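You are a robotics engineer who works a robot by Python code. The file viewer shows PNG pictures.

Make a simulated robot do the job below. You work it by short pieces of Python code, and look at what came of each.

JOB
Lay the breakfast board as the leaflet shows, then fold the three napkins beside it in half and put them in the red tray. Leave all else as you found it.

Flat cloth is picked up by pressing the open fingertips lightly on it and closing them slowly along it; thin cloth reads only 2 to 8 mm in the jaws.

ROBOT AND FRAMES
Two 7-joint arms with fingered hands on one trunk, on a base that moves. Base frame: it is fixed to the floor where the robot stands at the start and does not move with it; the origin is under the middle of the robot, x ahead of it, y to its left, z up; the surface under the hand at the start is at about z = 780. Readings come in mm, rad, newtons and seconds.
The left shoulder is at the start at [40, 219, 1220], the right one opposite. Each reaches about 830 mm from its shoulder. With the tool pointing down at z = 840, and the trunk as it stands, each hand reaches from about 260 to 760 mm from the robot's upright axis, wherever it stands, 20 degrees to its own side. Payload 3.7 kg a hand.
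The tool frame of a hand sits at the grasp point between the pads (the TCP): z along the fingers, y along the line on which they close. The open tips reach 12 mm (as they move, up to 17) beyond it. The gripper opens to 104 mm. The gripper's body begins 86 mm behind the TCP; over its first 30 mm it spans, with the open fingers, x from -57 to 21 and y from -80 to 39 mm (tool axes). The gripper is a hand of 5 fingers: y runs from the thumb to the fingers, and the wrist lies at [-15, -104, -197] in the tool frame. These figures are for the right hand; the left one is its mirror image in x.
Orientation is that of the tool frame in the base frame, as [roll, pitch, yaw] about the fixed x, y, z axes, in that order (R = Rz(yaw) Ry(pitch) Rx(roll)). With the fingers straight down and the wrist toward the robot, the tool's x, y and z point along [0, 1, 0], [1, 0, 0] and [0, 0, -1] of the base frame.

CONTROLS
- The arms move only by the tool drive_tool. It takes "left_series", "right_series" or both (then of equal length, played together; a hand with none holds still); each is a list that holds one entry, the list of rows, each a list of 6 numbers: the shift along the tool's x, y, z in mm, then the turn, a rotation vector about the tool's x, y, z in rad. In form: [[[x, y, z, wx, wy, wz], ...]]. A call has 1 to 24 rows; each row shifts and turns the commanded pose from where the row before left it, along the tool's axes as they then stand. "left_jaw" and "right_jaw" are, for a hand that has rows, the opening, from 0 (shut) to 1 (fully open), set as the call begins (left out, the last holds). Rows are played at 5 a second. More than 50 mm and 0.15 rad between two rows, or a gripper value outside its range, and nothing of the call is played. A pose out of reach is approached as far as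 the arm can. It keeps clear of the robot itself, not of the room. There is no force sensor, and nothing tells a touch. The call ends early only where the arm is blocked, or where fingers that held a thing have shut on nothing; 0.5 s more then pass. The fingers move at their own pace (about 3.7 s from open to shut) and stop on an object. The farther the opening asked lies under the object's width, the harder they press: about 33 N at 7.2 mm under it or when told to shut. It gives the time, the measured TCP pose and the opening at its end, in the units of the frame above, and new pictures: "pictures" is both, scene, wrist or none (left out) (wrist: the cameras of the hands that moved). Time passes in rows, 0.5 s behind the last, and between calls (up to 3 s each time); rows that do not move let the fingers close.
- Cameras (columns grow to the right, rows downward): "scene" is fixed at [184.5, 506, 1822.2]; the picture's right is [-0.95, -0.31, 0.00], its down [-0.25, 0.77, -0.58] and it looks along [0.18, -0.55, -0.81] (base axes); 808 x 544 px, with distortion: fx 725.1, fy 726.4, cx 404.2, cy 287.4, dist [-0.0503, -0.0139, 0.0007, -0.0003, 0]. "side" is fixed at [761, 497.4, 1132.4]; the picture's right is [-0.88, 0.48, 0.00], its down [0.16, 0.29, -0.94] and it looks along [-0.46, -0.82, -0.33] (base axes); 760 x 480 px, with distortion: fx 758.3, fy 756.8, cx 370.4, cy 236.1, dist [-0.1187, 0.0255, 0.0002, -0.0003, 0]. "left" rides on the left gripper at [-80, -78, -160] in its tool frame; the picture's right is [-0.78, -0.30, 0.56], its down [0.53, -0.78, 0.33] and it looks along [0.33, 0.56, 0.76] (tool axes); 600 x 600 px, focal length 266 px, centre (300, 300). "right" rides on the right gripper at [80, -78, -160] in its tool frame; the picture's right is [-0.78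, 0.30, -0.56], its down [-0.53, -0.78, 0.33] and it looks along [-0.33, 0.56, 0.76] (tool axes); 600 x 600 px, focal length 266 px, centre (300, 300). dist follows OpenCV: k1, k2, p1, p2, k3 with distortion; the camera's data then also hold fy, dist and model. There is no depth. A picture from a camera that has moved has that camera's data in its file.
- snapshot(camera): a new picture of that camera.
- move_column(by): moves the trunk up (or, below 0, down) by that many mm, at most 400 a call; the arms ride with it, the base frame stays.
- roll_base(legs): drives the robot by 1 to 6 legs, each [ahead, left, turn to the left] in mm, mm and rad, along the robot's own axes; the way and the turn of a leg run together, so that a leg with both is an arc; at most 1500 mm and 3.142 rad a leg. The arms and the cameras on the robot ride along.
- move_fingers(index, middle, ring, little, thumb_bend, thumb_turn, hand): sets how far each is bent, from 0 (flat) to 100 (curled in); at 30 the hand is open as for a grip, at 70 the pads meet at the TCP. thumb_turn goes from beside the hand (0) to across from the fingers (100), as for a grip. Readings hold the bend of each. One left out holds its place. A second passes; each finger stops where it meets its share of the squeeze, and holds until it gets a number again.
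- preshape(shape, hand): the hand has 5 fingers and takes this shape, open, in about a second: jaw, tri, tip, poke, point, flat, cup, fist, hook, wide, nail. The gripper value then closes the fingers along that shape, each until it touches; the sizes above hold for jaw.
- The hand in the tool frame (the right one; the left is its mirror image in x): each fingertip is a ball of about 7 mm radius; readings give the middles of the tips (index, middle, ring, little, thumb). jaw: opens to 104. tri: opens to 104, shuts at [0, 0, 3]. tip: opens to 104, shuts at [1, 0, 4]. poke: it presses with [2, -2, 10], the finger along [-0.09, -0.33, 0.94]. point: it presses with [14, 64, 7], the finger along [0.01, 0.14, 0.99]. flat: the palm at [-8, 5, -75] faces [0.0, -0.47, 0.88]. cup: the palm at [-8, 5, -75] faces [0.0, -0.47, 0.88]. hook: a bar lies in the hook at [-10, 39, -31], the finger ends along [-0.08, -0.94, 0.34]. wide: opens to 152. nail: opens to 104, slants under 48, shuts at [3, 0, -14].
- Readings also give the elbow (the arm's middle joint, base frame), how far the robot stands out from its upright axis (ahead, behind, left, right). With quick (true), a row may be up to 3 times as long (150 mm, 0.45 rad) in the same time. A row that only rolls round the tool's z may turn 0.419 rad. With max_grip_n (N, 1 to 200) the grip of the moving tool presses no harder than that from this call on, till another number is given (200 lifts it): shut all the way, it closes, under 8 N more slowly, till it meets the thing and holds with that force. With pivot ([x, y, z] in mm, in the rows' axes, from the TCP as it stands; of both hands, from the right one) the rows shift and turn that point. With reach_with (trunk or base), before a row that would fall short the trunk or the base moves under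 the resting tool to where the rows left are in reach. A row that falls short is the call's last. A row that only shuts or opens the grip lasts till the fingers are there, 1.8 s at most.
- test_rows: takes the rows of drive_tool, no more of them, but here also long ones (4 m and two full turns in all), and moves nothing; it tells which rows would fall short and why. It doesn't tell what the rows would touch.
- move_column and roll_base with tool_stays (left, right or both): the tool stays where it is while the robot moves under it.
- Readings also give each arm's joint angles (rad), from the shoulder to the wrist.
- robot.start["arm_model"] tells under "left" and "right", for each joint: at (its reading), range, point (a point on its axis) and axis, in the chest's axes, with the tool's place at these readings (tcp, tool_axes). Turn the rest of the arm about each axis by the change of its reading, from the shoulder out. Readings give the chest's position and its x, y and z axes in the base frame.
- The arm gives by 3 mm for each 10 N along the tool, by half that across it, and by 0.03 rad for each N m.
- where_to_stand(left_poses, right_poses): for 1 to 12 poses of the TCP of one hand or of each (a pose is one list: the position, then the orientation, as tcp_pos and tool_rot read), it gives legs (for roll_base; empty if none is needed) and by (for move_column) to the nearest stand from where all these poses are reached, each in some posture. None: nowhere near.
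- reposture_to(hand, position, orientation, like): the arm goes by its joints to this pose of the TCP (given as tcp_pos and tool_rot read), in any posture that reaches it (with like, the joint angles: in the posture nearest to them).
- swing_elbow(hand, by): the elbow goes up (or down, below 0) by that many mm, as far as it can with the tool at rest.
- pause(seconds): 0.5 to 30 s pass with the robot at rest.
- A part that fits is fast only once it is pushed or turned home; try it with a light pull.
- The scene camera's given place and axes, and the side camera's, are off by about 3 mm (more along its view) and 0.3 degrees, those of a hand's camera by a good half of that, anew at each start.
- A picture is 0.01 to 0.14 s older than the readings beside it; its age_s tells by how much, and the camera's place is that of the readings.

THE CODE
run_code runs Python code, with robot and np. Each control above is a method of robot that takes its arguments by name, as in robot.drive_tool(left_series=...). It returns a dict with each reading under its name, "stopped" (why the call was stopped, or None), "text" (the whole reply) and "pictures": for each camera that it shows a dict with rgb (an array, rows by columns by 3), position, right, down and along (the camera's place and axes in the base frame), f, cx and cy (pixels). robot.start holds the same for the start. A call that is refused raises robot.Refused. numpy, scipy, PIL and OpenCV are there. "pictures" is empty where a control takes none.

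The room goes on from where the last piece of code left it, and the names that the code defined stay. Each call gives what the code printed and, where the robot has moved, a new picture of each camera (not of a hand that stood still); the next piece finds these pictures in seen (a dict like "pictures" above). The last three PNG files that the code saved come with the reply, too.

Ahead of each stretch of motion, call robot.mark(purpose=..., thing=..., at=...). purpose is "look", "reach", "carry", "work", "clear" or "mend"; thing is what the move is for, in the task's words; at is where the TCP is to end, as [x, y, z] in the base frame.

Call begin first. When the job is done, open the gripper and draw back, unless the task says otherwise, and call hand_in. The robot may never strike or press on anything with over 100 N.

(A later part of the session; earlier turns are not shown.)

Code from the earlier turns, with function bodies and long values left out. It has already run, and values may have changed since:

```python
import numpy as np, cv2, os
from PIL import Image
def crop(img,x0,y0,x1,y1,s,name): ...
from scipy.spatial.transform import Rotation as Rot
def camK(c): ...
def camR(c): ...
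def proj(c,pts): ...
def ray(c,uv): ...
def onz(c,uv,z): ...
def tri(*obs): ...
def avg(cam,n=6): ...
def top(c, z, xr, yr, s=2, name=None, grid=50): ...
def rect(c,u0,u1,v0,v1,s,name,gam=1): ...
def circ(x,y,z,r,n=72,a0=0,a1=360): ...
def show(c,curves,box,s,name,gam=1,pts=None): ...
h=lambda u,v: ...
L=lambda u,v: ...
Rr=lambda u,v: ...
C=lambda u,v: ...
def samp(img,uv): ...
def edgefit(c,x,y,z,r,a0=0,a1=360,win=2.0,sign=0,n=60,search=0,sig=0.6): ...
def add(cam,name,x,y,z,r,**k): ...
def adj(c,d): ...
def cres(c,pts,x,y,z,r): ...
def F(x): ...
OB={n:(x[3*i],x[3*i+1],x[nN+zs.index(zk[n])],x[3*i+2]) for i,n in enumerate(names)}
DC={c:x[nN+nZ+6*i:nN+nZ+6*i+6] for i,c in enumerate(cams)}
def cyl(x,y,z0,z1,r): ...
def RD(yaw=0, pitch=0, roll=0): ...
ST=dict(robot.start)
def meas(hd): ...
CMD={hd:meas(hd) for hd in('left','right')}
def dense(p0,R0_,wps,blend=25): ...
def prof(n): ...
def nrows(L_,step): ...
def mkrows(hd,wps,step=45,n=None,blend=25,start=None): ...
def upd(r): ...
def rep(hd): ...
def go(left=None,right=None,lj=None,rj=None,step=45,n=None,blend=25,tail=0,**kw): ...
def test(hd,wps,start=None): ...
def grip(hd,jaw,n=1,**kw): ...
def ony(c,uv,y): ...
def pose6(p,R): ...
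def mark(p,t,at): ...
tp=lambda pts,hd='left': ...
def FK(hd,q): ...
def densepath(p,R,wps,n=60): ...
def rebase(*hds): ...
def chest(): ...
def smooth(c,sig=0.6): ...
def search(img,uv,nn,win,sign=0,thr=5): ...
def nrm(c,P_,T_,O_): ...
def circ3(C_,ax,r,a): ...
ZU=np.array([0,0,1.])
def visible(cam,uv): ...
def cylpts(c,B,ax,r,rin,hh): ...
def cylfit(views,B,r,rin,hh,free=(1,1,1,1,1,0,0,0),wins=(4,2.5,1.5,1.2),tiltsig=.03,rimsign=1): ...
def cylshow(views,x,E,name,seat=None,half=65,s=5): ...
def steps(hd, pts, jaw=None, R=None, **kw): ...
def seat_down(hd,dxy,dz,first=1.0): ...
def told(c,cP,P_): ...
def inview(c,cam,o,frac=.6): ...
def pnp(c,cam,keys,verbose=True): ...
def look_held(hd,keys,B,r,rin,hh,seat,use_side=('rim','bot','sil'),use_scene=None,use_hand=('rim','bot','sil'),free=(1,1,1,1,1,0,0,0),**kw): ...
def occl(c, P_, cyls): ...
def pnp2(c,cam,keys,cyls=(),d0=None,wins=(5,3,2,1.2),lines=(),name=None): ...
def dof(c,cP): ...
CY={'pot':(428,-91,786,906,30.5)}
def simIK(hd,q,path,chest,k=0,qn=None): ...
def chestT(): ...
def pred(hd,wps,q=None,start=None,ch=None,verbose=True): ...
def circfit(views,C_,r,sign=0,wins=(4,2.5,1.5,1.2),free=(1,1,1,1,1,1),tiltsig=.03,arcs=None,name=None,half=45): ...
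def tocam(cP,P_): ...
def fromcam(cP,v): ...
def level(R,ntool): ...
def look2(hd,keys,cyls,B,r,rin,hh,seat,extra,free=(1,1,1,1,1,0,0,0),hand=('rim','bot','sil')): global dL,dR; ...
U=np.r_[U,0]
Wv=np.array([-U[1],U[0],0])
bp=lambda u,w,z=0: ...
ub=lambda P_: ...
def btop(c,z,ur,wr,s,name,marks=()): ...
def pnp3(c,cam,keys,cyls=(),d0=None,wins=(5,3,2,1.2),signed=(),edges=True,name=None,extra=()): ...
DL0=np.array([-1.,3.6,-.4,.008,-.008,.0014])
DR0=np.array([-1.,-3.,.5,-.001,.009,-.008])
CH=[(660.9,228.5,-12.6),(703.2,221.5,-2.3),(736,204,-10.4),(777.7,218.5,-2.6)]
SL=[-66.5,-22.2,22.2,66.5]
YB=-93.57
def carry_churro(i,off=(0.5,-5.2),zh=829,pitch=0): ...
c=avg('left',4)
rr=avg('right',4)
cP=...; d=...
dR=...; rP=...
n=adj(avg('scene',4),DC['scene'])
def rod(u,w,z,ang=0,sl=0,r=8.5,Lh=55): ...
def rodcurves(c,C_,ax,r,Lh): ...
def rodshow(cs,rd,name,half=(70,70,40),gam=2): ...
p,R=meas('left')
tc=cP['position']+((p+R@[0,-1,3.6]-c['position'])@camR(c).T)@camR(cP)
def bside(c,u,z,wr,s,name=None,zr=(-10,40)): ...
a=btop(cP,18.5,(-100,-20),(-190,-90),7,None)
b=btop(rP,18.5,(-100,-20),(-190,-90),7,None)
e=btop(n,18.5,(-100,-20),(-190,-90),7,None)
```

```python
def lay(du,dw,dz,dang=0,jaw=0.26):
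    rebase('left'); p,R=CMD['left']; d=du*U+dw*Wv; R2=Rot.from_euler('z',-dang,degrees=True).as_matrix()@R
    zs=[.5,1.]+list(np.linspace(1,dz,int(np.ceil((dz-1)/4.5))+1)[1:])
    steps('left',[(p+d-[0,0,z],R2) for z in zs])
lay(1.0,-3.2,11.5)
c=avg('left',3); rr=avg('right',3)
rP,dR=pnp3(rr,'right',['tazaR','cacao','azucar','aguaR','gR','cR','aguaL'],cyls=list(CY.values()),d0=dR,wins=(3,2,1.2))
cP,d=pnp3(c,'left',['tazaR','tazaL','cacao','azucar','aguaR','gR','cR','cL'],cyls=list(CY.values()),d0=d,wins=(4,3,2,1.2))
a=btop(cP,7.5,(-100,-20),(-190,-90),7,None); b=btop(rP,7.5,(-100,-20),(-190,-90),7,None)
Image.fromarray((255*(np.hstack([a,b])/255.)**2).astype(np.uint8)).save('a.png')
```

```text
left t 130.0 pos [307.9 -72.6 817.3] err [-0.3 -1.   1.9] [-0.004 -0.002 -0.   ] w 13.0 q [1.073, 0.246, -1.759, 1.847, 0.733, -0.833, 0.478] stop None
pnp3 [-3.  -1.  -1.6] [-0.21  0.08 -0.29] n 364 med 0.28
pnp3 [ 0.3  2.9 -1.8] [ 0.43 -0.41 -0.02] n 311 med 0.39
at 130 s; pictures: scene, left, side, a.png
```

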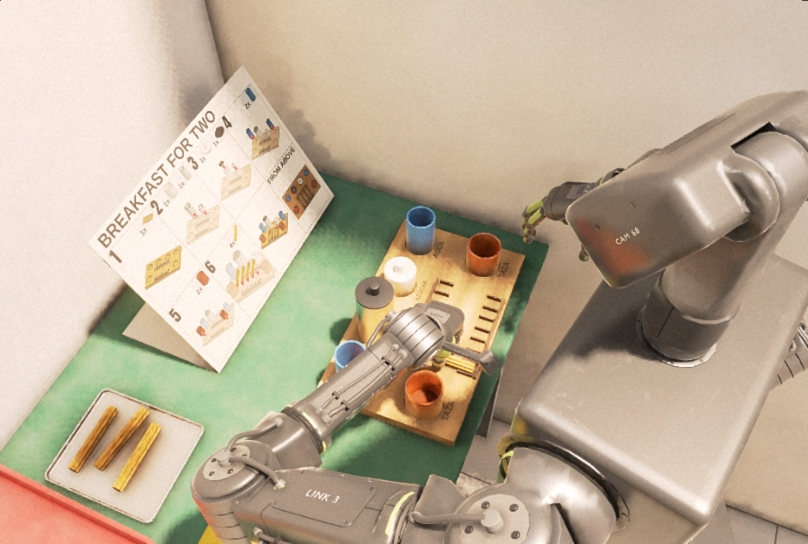

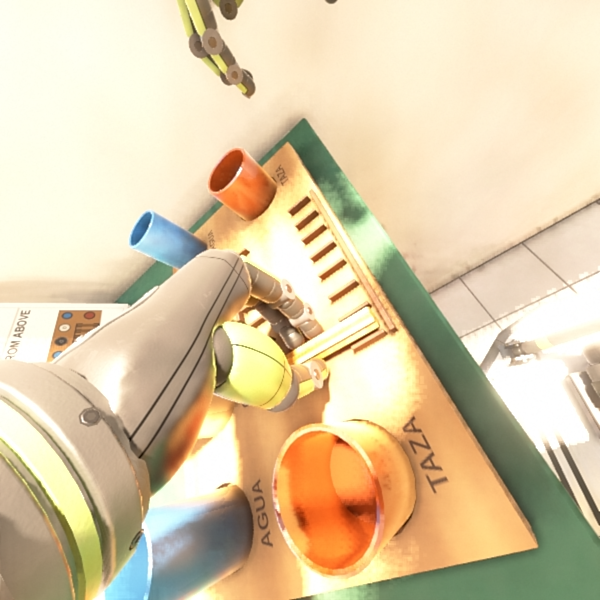

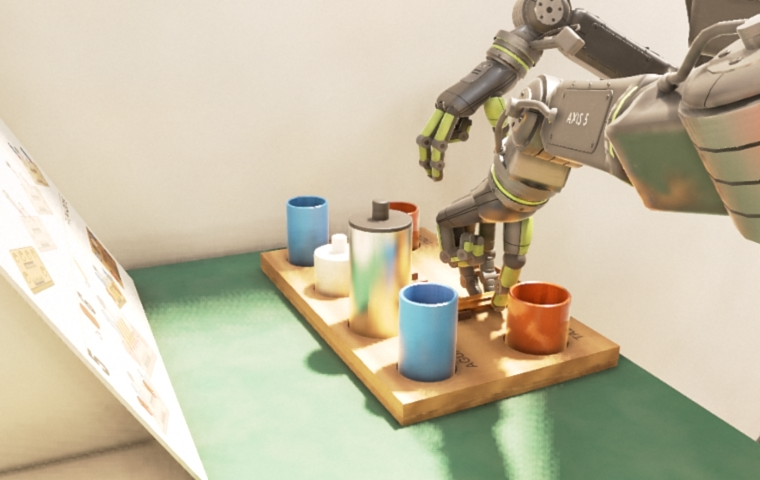

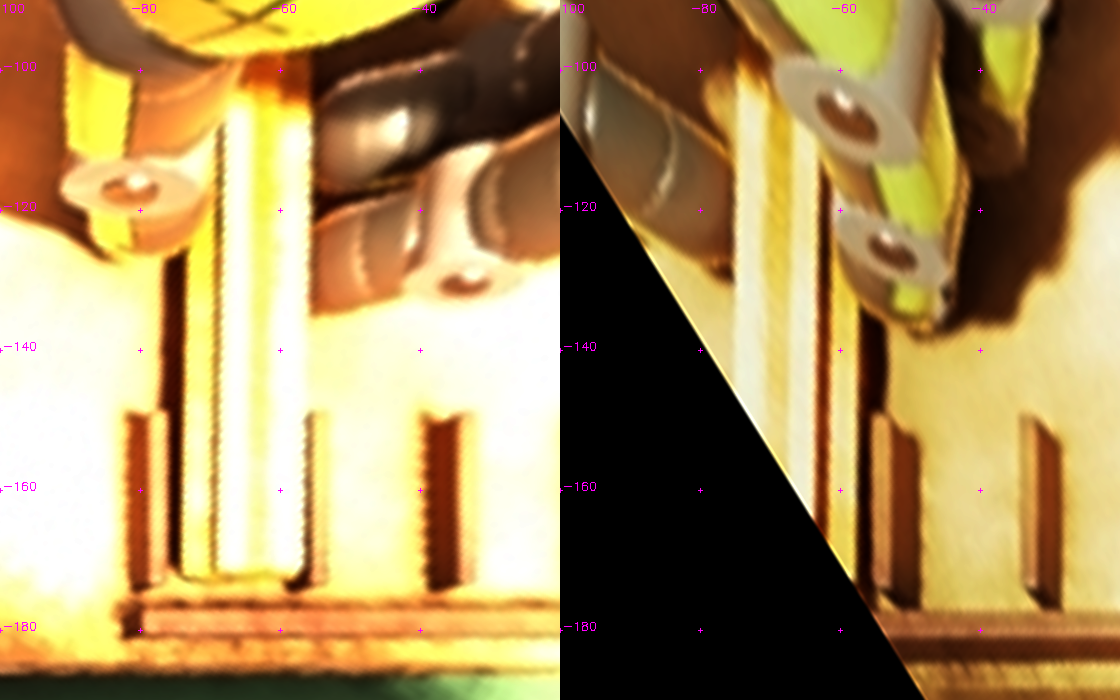

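```python
def release_to(k,z=828):
    p=meas('left')[0]; mark('clear','churro',(p[0],p[1],895))
    grip('left',0.26); rebase('left'); p=CMD['left'][0]
    x_,y_,yw=CH[k]
    W=[((p[0],p[1],897),None),((335,15,905),RD(-88)),((490,140,905),RD(-52)),((x_,y_,875),RD(yw)),((x_,y_,z),RD(yw))]
    pred('left',W)
    mark('reach','churro',(x_,y_,797))
    return go(left=W,step=46,lj=0.26)
test('left',[((490,140,905),RD(-52)),((777.7,218.5,875),RD(-2.6)),((777.7,218.5,795),RD(-2.6))])
release_to(3)
c=avg('left',4); top(c,792,(660,840),(120,340),4.5,'a.png',grid=20)
n=adj(avg('scene',4),DC['scene']); rr=avg('right',4)
a=btop(n,7.5,(-100,20),(-190,-45),5,None); b=btop(adj(rr,dR),7.5,(-100,20),(-190,-45),5,None)
Image.fromarray((255*(np.hstack([a,b])/255.)**1.5).astype(np.uint8)).save('b.png')
```

```text
every row is in reach
left fingertips at the last pose, as now bent (base frame): [[789.0, 209.0, 790.0], [791.0, 226.0, 791.0], [773.0, 243.0, 857.0], [773.0, 254.0, 862.0], [762.0, 218.0, 791.0]]
left t 131.3 pos [308.2 -72.3 815.9] err [-0.  -0.7  0.5] [-0.001  0.    -0.   ] w 25.7 q [1.072, 0.246, -1.761, 1.843, 0.731, -0.833, 0.476] stop None
[308. -72. 897.] q [ 1.22  0.25 -1.67  1.99  0.88 -0.96  0.51] elb [ 449.  298. 1111.] ey 298.0 301.0 ez 1068.0 margin j4 0.53 res 0.0
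[335.  15. 905.] q [ 1.22  0.56 -1.67  2.22  0.84 -0.96  0.55] elb [ 446.  395. 1122.] ey 298.0 395.0 ez 1111.0 margin j4 0.29 res 0.0
[490. 140. 905.] q [ 1.19  1.   -1.56  2.16  0.79 -0.91  0.76] elb [ 395.  518. 1150.] ey 395.0 518.0 ez 1122.0 margin j4 0.27 res 0.0
[778. 218. 875.] q [ 1.24  0.62 -1.46  1.04  0.88 -0.9   0.9 ] elb [ 446.  412. 1136.] ey 412.0 518.0 ez 1136.0 margin j4 0.35 res 0.0
[778. 218. 828.] q [ 1.17  0.56 -1.47  0.92  0.86 -0.8   0.9 ] elb [ 443.  396. 1114.] ey 396.0 412.0 ez 1114.0 margin j4 0.89 res 0.0
left t 136.0 pos [777.3 218.4 826.7] err [-0.4 -0.1 -1.3] [-0.005  0.004  0.004] w 25.5 q [1.171, 0.571, -1.473, 0.937, 0.852, -0.801, 0.911] stop None
at 136 s; pictures: scene, left, side, a.png, b.png
```

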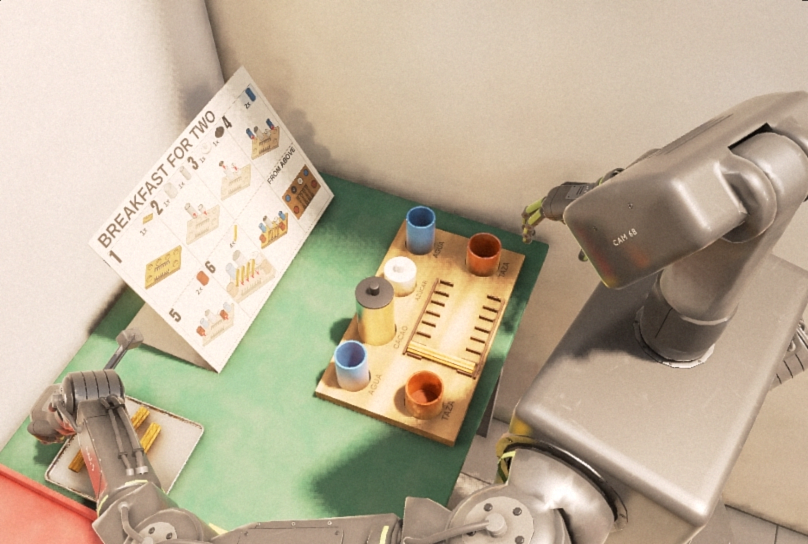

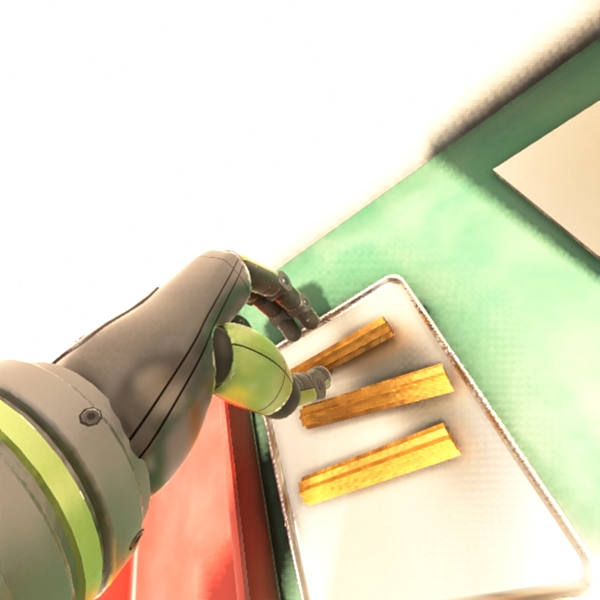

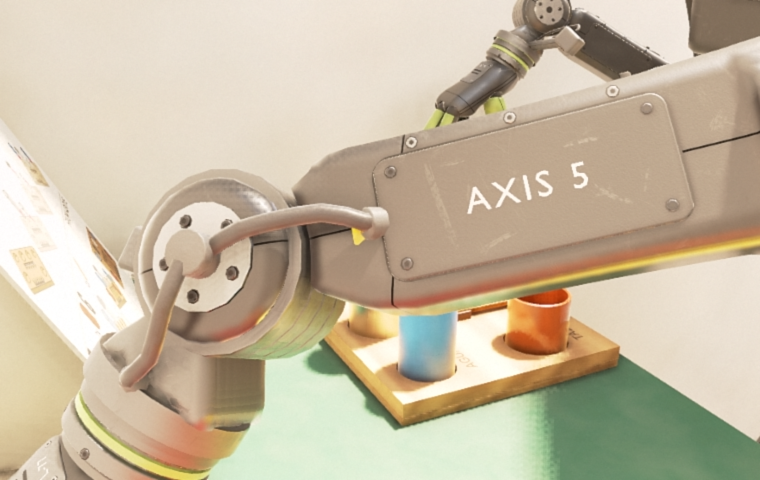

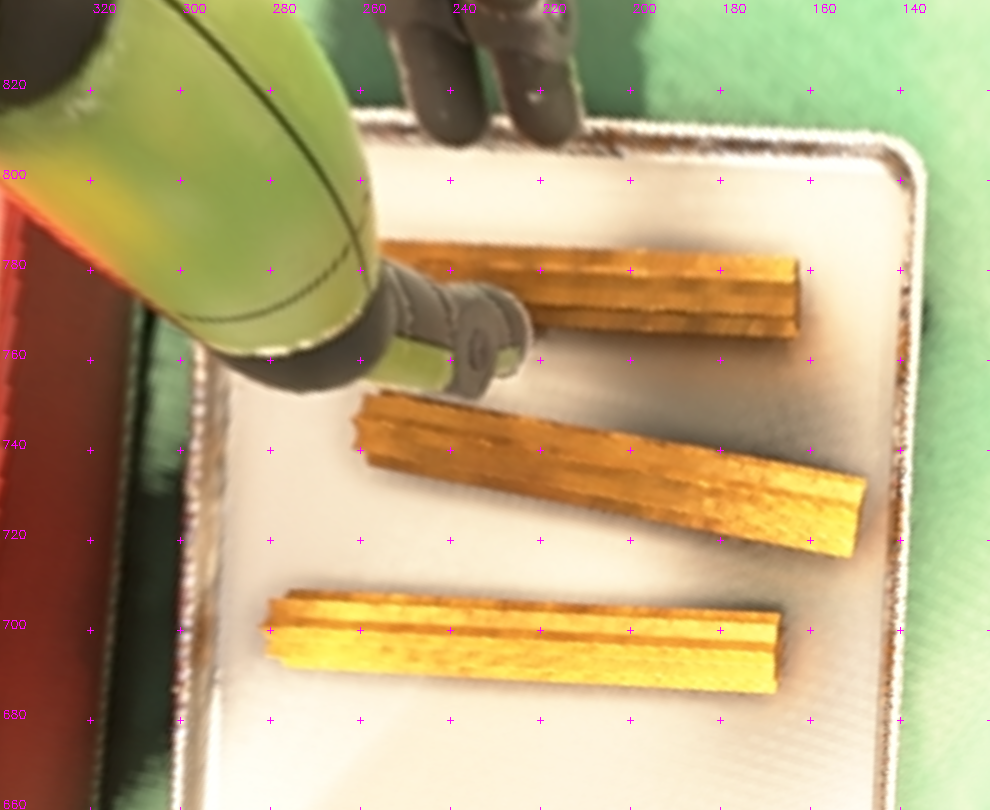

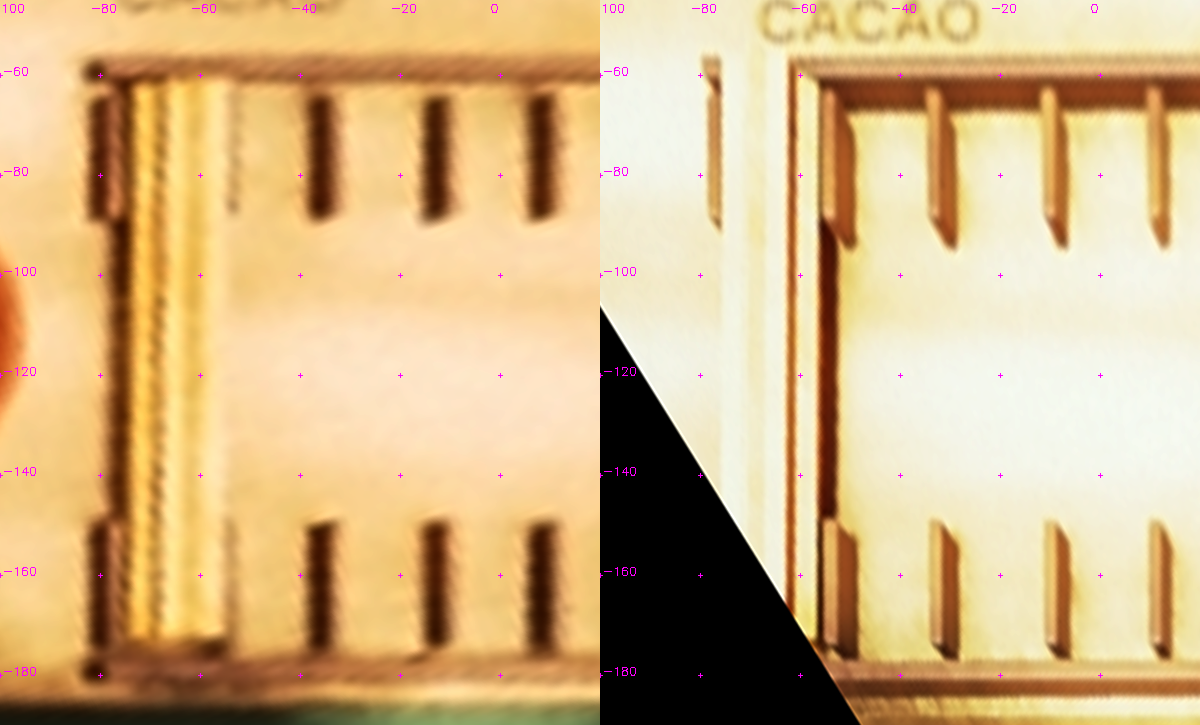

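```python
def pick_churro(x_,y_,yw,z=797,jaw=None):
    rebase('left')
    go(left=[((x_+.5,y_,812),RD(yw)),((x_+.5,y_,z),RD(yw))],step=12,lj=jaw)
    grip('left',0.0,max_grip_n=4); print(ST['left_fingertips'])
    assert 10<ST['left_width']<19
def look_churro(i):
    global dR
    c=avg('left',4); rr=avg('right',4)
    cP,d=pnp3(c,'left',['tazaR','tazaL','cacao','azucar','aguaR','gR','cR','cL','aguaL'],cyls=list(CY.values()),d0=np.array([.3,2.8,-1.8,.008,-.007,0]),wins=(5,3,2,1.2))
    rP,dR=pnp3(rr,'right',['tazaR','cacao','azucar','aguaR','gR','cR','aguaL'],cyls=list(CY.values()),d0=dR,wins=(3,2,1.2))
    p,R=meas('left'); tc=ub(cP['position']+((p+R@[0,-1,3.6]-c['position'])@camR(c).T)@camR(cP)); print('tips middle',tc)
    z=tc[2]-2; u0=int(SL[i]/20)*20-40
    ims=[btop(k,z,(u0,u0+85),(-190,-50),6,None) for k in(cP,rP,adj(avg('scene',3),DC['scene']))]
    Image.fromarray((255*(np.hstack(ims)/255.)**2).astype(np.uint8)).save('a.png'); print('plane',z,'u0',u0)
    return cP,rP
pick_churro(776.3,219,-2.4)
carry_churro(1,off=(-2,-5.8))
cP,rP=look_churro(1)
```

```text
left t 137.1 pos [777.1 219.5 797. ] err [0.3 0.5 0. ] [-0.    -0.004  0.   ] w 25.5 q [1.124, 0.527, -1.47, 0.85, 0.827, -0.733, 0.909] stop None
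left t 138.4 pos [777.1 219.3 797.5] err [0.3 0.3 0.5] [-0.002 -0.004  0.002] w 11.8 q [1.124, 0.527, -1.471, 0.852, 0.826, -0.735, 0.913] stop None
[[-8.2, 13.1, 4.1], [8.7, 12.8, 3.6], [25.3, -6.6, -60.0], [36.5, -8.2, -64.8], [0.2, -14.3, 3.7]]
[777. 219. 850.] q [ 1.2   0.6  -1.46  1.    0.85 -0.85  0.92] elb [ 445.  407. 1123.] ey 385.0 407.0 ez 1099.0 margin j4 0.80 res 0.0
[480. 140. 905.] q [ 1.19  1.   -1.57  2.18  0.81 -0.9   0.72] elb [ 395.  521. 1150.] ey 407.0 521.0 ez 1123.0 margin j4 0.33 res 0.0
[330.  10. 905.] q [ 1.21  0.54 -1.66  2.22  0.82 -0.98  0.57] elb [ 447.  388. 1118.] ey 388.0 521.0 ez 1118.0 margin j4 0.26 res 0.0
[ 306. -117.  895.] q [ 1.21  0.12 -1.66  1.83  0.9  -0.96  0.5 ] elb [ 441.  256. 1107.] ey 256.0 388.0 ez 1107.0 margin j4 0.29 res 0.0
[ 306. -117.  829.] q [ 1.1   0.11 -1.73  1.72  0.8  -0.85  0.46] elb [ 426.  259. 1073.] ey 256.0 259.0 ez 1073.0 margin j2 0.51 res 0.0
left t 143.6 pos [ 303.9 -115.1  827.3] err [-2.3  2.3 -1.7] [ 0.002  0.004 -0.001] w 12.3 q [1.1, 0.119, -1.742, 1.73, 0.791, -0.843, 0.475] stop None
pnp3 [ 0.   2.3 -1.8] [ 0.56 -0.54  0.08] n 282 med 0.43
pnp3 [-3.1 -0.8 -1.7] [-0.25  0.07 -0.29] n 346 med 0.3
tips middle [ -23.6 -120.6   21.2]
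plane 19.2 u0 -60
at 144 s; pictures: scene, left, side, a.png
```

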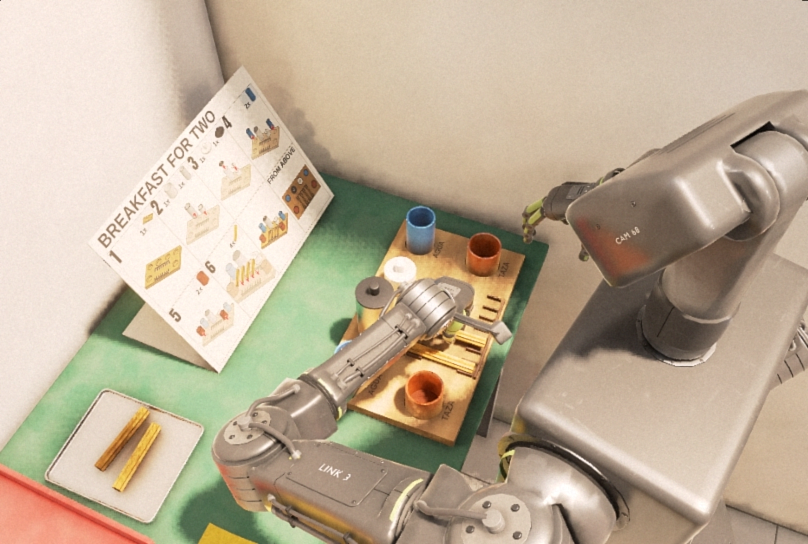

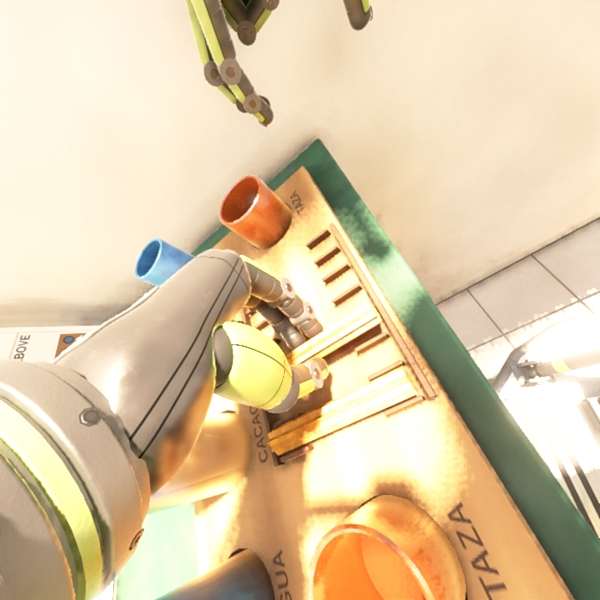

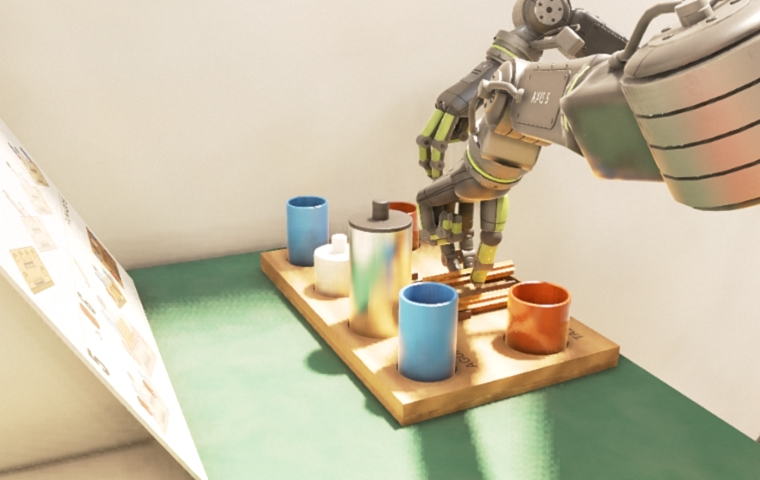

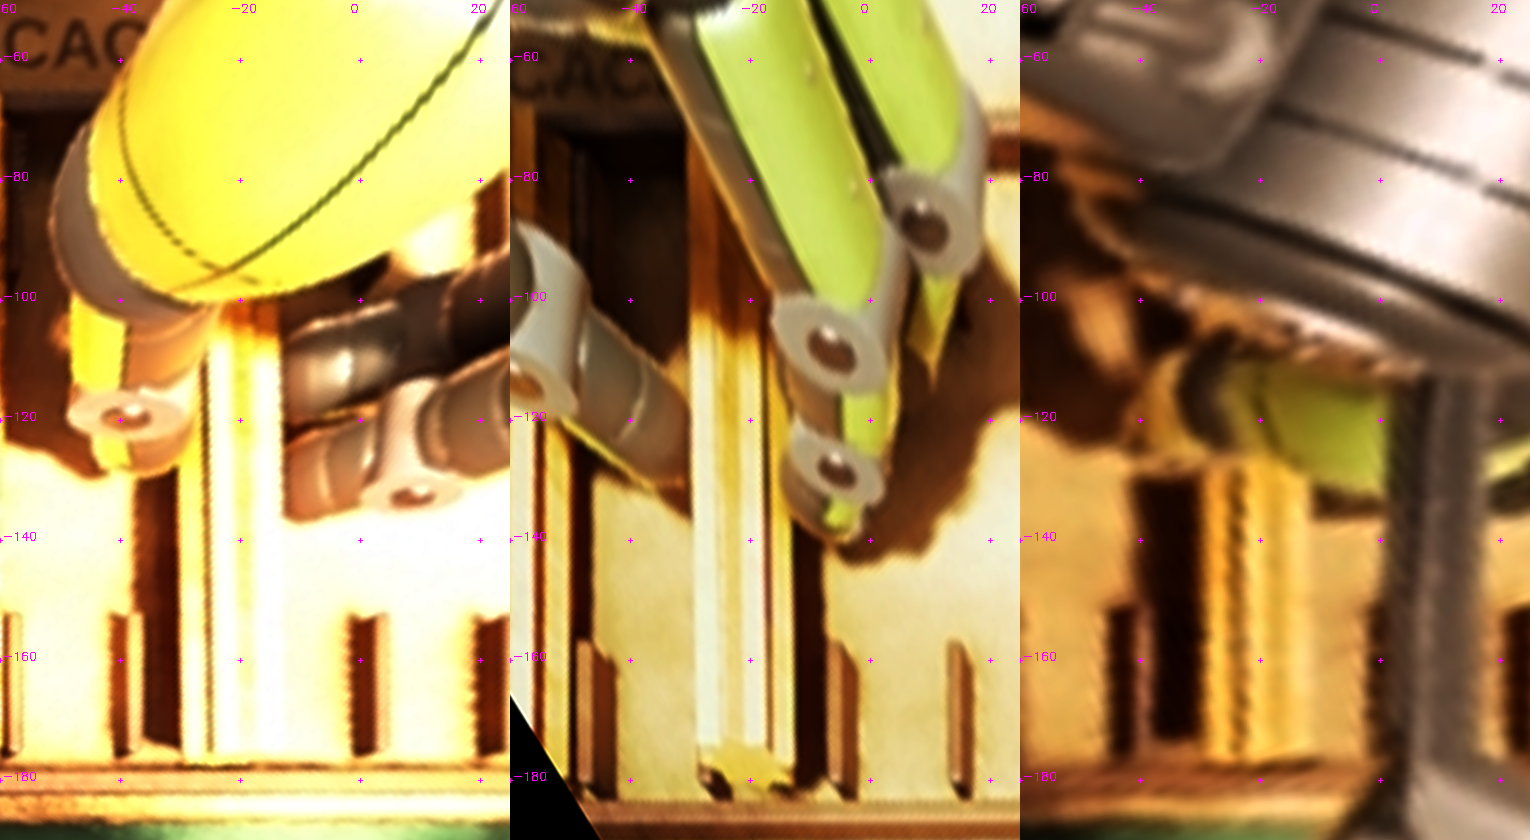

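```python
lay(-0.6,3.0,11.8,dang=0.4)
e=meas('left')[0]-CMD['left'][0]; assert e[2]<3.5
CH[2]=(734.8,205,-10.4); CH[1]=(697.6,223,-2.4)
release_to(2)
def churro_top():
    c=avg('left',4); top(c,792,(660,800),(120,320),5,'a.png',grid=20)
    n=adj(avg('scene',4),DC['scene']); rr=avg('right',4)
    a=btop(n,7.5,(-100,100),(-190,-45),4,None); b=btop(adj(rr,dR),7.5,(-100,100),(-190,-45),4,None)
    Image.fromarray((255*(np.hstack([a,b])/255.)**1.5).astype(np.uint8)).save('b.png')
churro_top(); print(ST['left_fingertips'])
```

```text
left t 145.0 pos [ 307.4 -114.   816.8] err [0.5 0.7 1.3] [ 0.003 -0.007 -0.001] w 12.6 q [1.087, 0.117, -1.754, 1.703, 0.787, -0.822, 0.45] stop None
left t 146.3 pos [ 307.5 -114.4  815.7] err [0.6 0.3 0.2] [ 0.004 -0.008 -0.002] w 27.4 q [1.086, 0.117, -1.756, 1.702, 0.785, -0.82, 0.449] stop None
[ 308. -114.  897.] q [ 1.23  0.13 -1.66  1.84  0.92 -0.95  0.48] elb [ 443.  258. 1113.] ey 258.0 260.0 ez 1070.0 margin j2 0.52 res 0.0
[335.  15. 905.] q [ 1.22  0.56 -1.67  2.22  0.84 -0.95  0.55] elb [ 446.  395. 1123.] ey 258.0 395.0 ez 1113.0 margin j4 0.29 res 0.0
[490. 140. 905.] q [ 1.19  1.   -1.57  2.16  0.79 -0.91  0.76] elb [ 395.  518. 1151.] ey 395.0 518.0 ez 1123.0 margin j4 0.27 res 0.0
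[735. 205. 875.] q [ 1.22  0.73 -1.48  1.28  0.85 -0.9   0.91] elb [ 435.  443. 1137.] ey 443.0 518.0 ez 1137.0 margin j4 0.35 res 0.0
[735. 205. 828.] q [ 1.15  0.68 -1.5   1.19  0.81 -0.8   0.93] elb [ 432.  431. 1116.] ey 431.0 443.0 ez 1116.0 margin j3 1.07 res 0.0
left t 151.1 pos [736.1 203.9 825.8] err [ 1.3 -1.1 -2.2] [-0.001  0.004 -0.   ] w 27.3 q [1.154, 0.674, -1.504, 1.183, 0.81, -0.803, 0.934] stop None
[[-9.2, 20.3, 4.1], [8.8, 21.1, 4.2], [25.3, -6.4, -56.1], [35.8, -8.0, -62.0], [-0.5, -21.5, 3.2]]
at 151 s; pictures: scene, left, side, a.png, b.png
```

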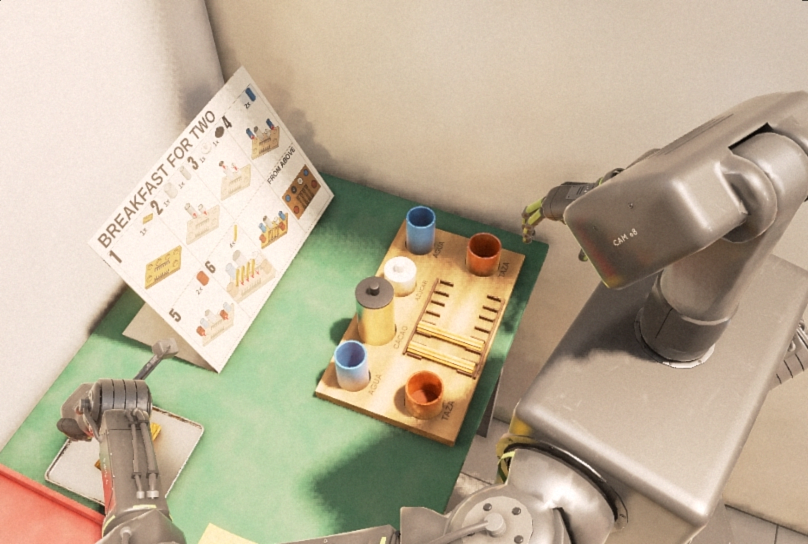

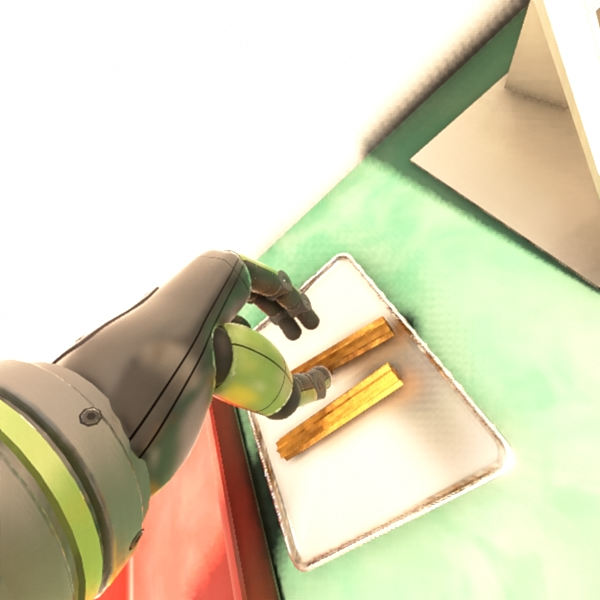

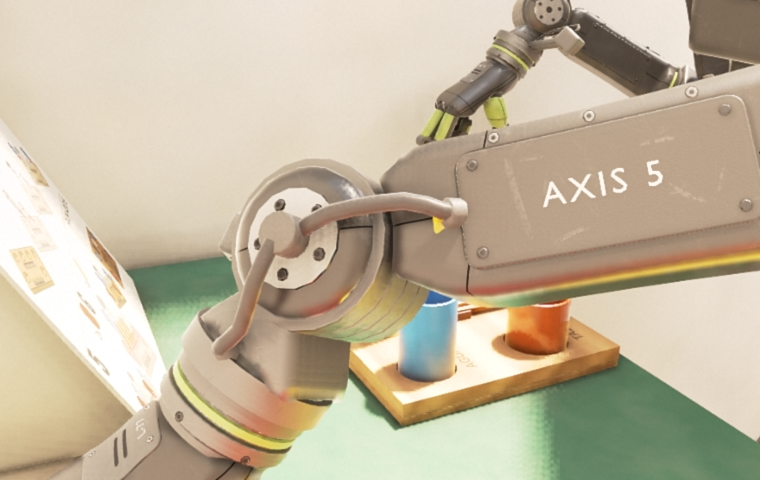

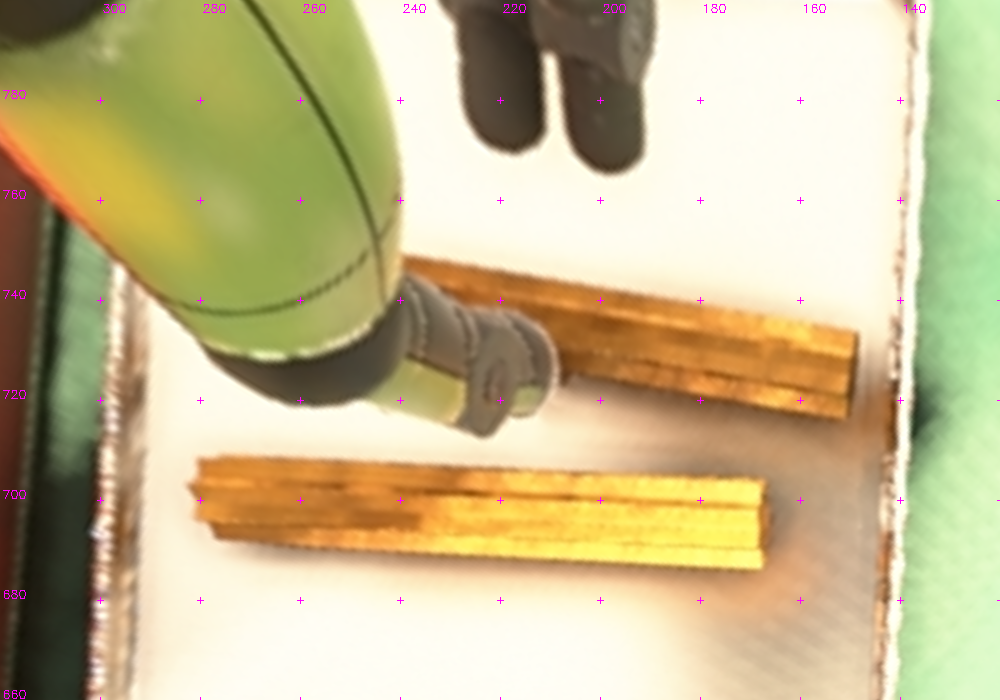

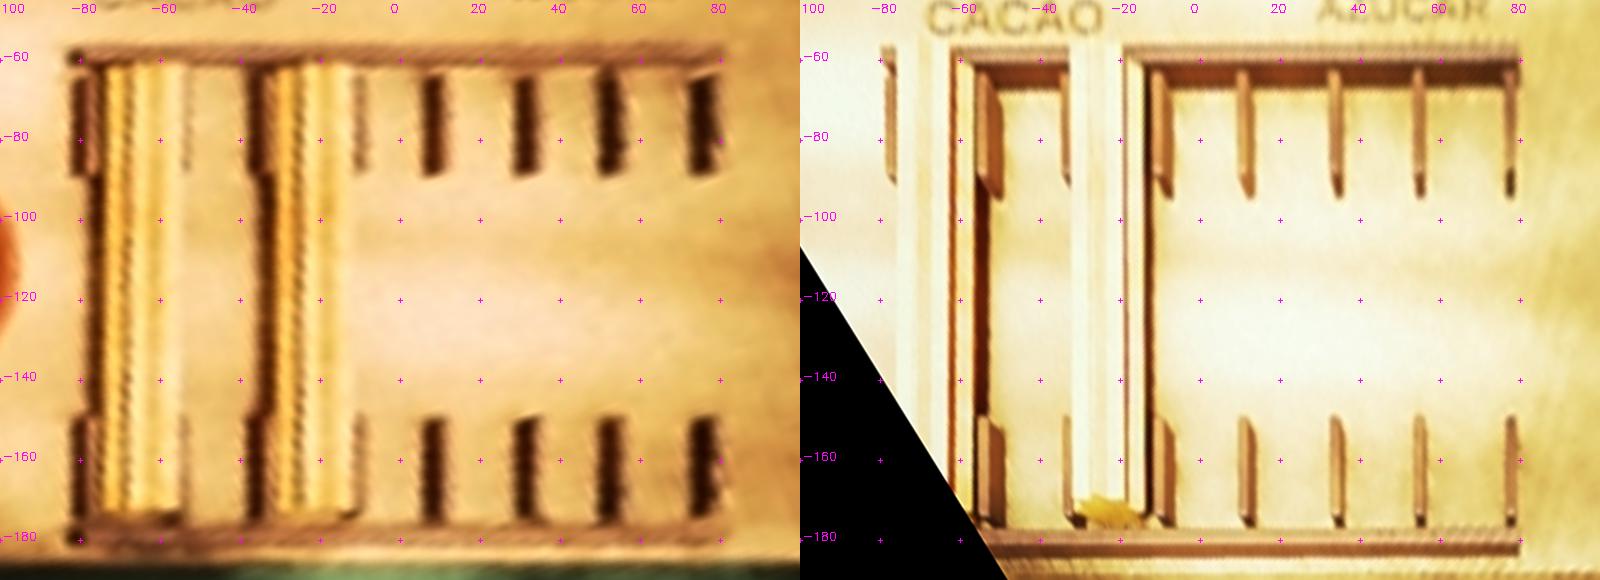

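```python
pick_churro(735.5,204.5,-9.8)
carry_churro(2,off=(0,-5.8))
cP,rP=look_churro(2)
```

```text
left t 152.3 pos [735.2 203.8 797.4] err [-0.8 -0.7  0.4] [ 0.002 -0.002 -0.004] w 27.3 q [1.103, 0.639, -1.503, 1.119, 0.763, -0.752, 0.958] stop None
left t 153.6 pos [735.1 204.2 797.1] err [-0.9 -0.3  0.1] [ 0.002 -0.002 -0.002] w 13.7 q [1.103, 0.639, -1.504, 1.119, 0.763, -0.752, 0.958] stop None
[[-9.5, 12.7, 4.0], [7.7, 13.0, 4.4], [24.7, -7.1, -59.9], [35.5, -8.2, -64.6], [-0.1, -15.3, 3.4]]
[735. 204. 850.] q [ 1.18  0.7  -1.49  1.24  0.81 -0.86  0.94] elb [ 435.  437. 1125.] ey 420.0 437.0 ez 1101.0 margin j2 1.03 res 0.0
[480. 140. 905.] q [ 1.2   1.   -1.58  2.18  0.81 -0.89  0.72] elb [ 395.  521. 1152.] ey 437.0 521.0 ez 1125.0 margin j4 0.33 res 0.0
[330.  10. 905.] q [ 1.21  0.54 -1.67  2.22  0.82 -0.97  0.58] elb [ 448.  388. 1120.] ey 388.0 521.0 ez 1120.0 margin j4 0.27 res 0.0
[ 305. -162.  895.] q [ 1.22 -0.02 -1.65  1.66  0.95 -0.93  0.45] elb [ 429.  216. 1111.] ey 216.0 388.0 ez 1110.0 margin j4 0.29 res 0.0
[ 305. -162.  829.] q [ 1.11 -0.03 -1.73  1.54  0.86 -0.82  0.42] elb [ 414.  217. 1077.] ey 216.0 217.0 ez 1077.0 margin j2 0.37 res 0.0
left t 158.9 pos [ 305.7 -160.9  830.5] err [0.3 0.9 1.5] [-0.006  0.    -0.001] w 14.2 q [1.107, -0.012, -1.723, 1.564, 0.85, -0.826, 0.422] stop None
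pnp3 [ 0.6  2.3 -2.9] [ 0.41 -0.53 -0.06] n 147 med 0.39
pnp3 [-3.1 -1.1 -0.7] [-0.04  0.15 -0.36] n 357 med 0.31
tips middle [  22.6 -115.6   23.5]
plane 21.5 u0 -20
at 159 s; pictures: scene, left, side, a.png
```

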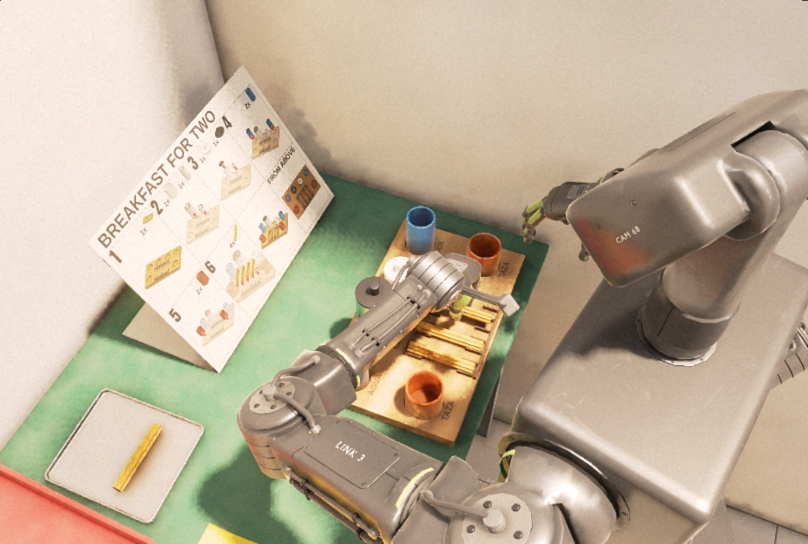

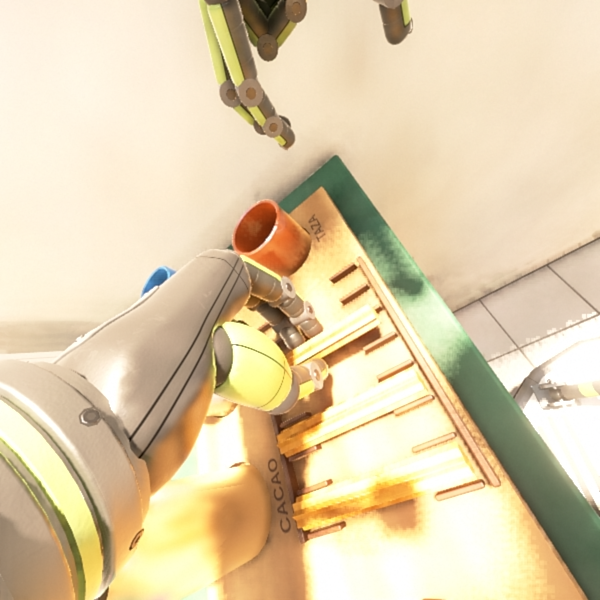

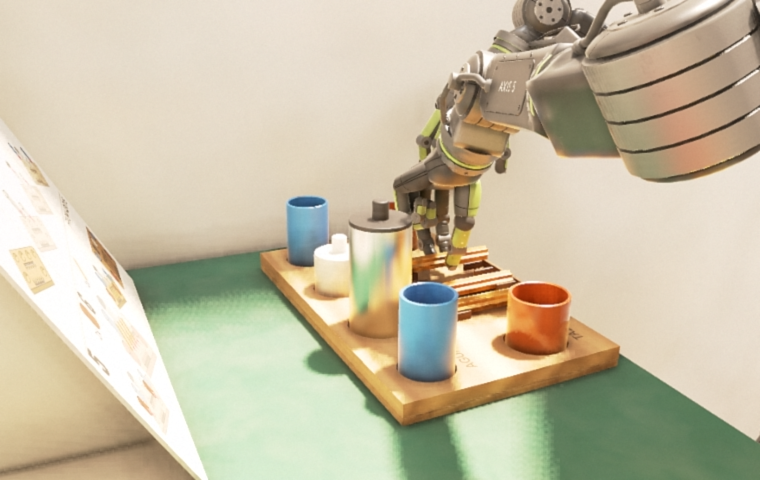

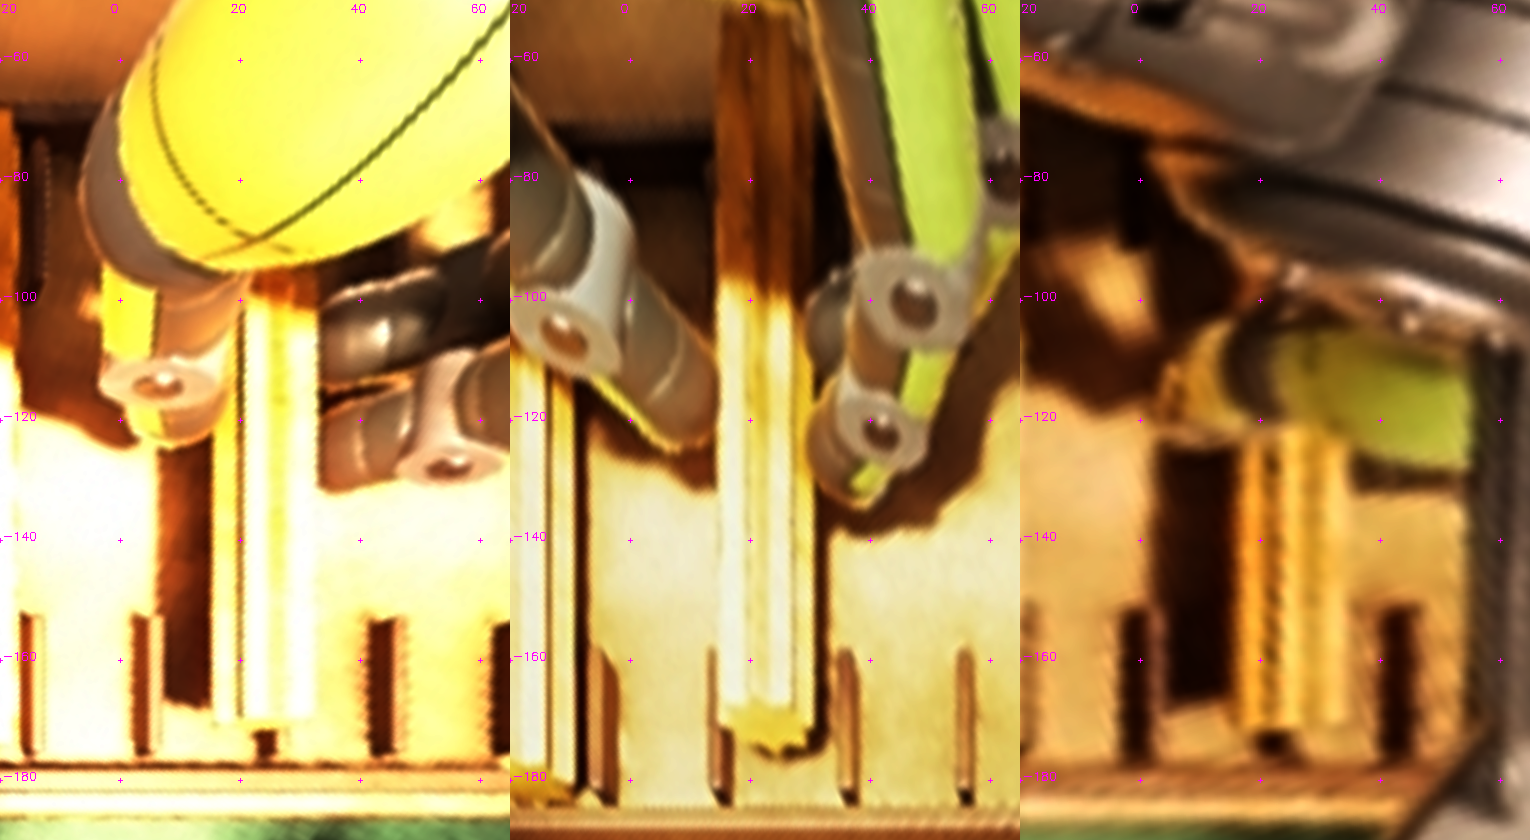

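```python
lay(-0.8,-2.6,15.3)
e=meas('left')[0]-CMD['left'][0]; assert e[2]<3.5
CH[1]=(697.8,223.5,-2.6)
release_to(1)
churro_top()
```

```text
left t 160.4 pos [ 302.8 -160.6  816. ] err [-0.4 -0.7  0.8] [0. 0. 0.] w 14.6 q [1.094, -0.019, -1.754, 1.539, 0.829, -0.791, 0.436] stop None
left t 161.7 pos [ 302.3 -160.6  815.1] err [-0.9 -0.7 -0.1] [0. 0. 0.] w 27.9 q [1.093, -0.019, -1.754, 1.539, 0.829, -0.791, 0.436] stop None
[ 302. -161.  897.] q [ 1.23 -0.01 -1.66  1.68  0.95 -0.93  0.47] elb [ 430.  217. 1114.] ey 217.0 218.0 ez 1071.0 margin j2 0.38 res 0.0
[335.  15. 905.] q [ 1.23  0.57 -1.68  2.22  0.84 -0.95  0.56] elb [ 447.  395. 1126.] ey 217.0 395.0 ez 1113.0 margin j4 0.29 res 0.0
[490. 140. 905.] q [ 1.21  1.   -1.58  2.16  0.79 -0.9   0.76] elb [ 395.  518. 1153.] ey 395.0 518.0 ez 1126.0 margin j4 0.27 res 0.0
[698. 224. 875.] q [ 1.19  0.82 -1.47  1.5   0.72 -1.04  1.17] elb [ 421.  471. 1136.] ey 471.0 518.0 ez 1136.0 margin j4 0.35 res 0.0
[698. 224. 828.] q [ 1.11  0.78 -1.5   1.41  0.66 -0.95  1.21] elb [ 419.  461. 1116.] ey 461.0 471.0 ez 1116.0 margin j6 0.97 res 0.0
left t 166.9 pos [698.8 224.  828.9] err [1.  0.5 0.9] [ 0.005  0.001 -0.001] w 27.9 q [1.105, 0.777, -1.48, 1.417, 0.651, -0.965, 1.197] stop None
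at 167 s; pictures: scene, left, side, a.png, b.png
```

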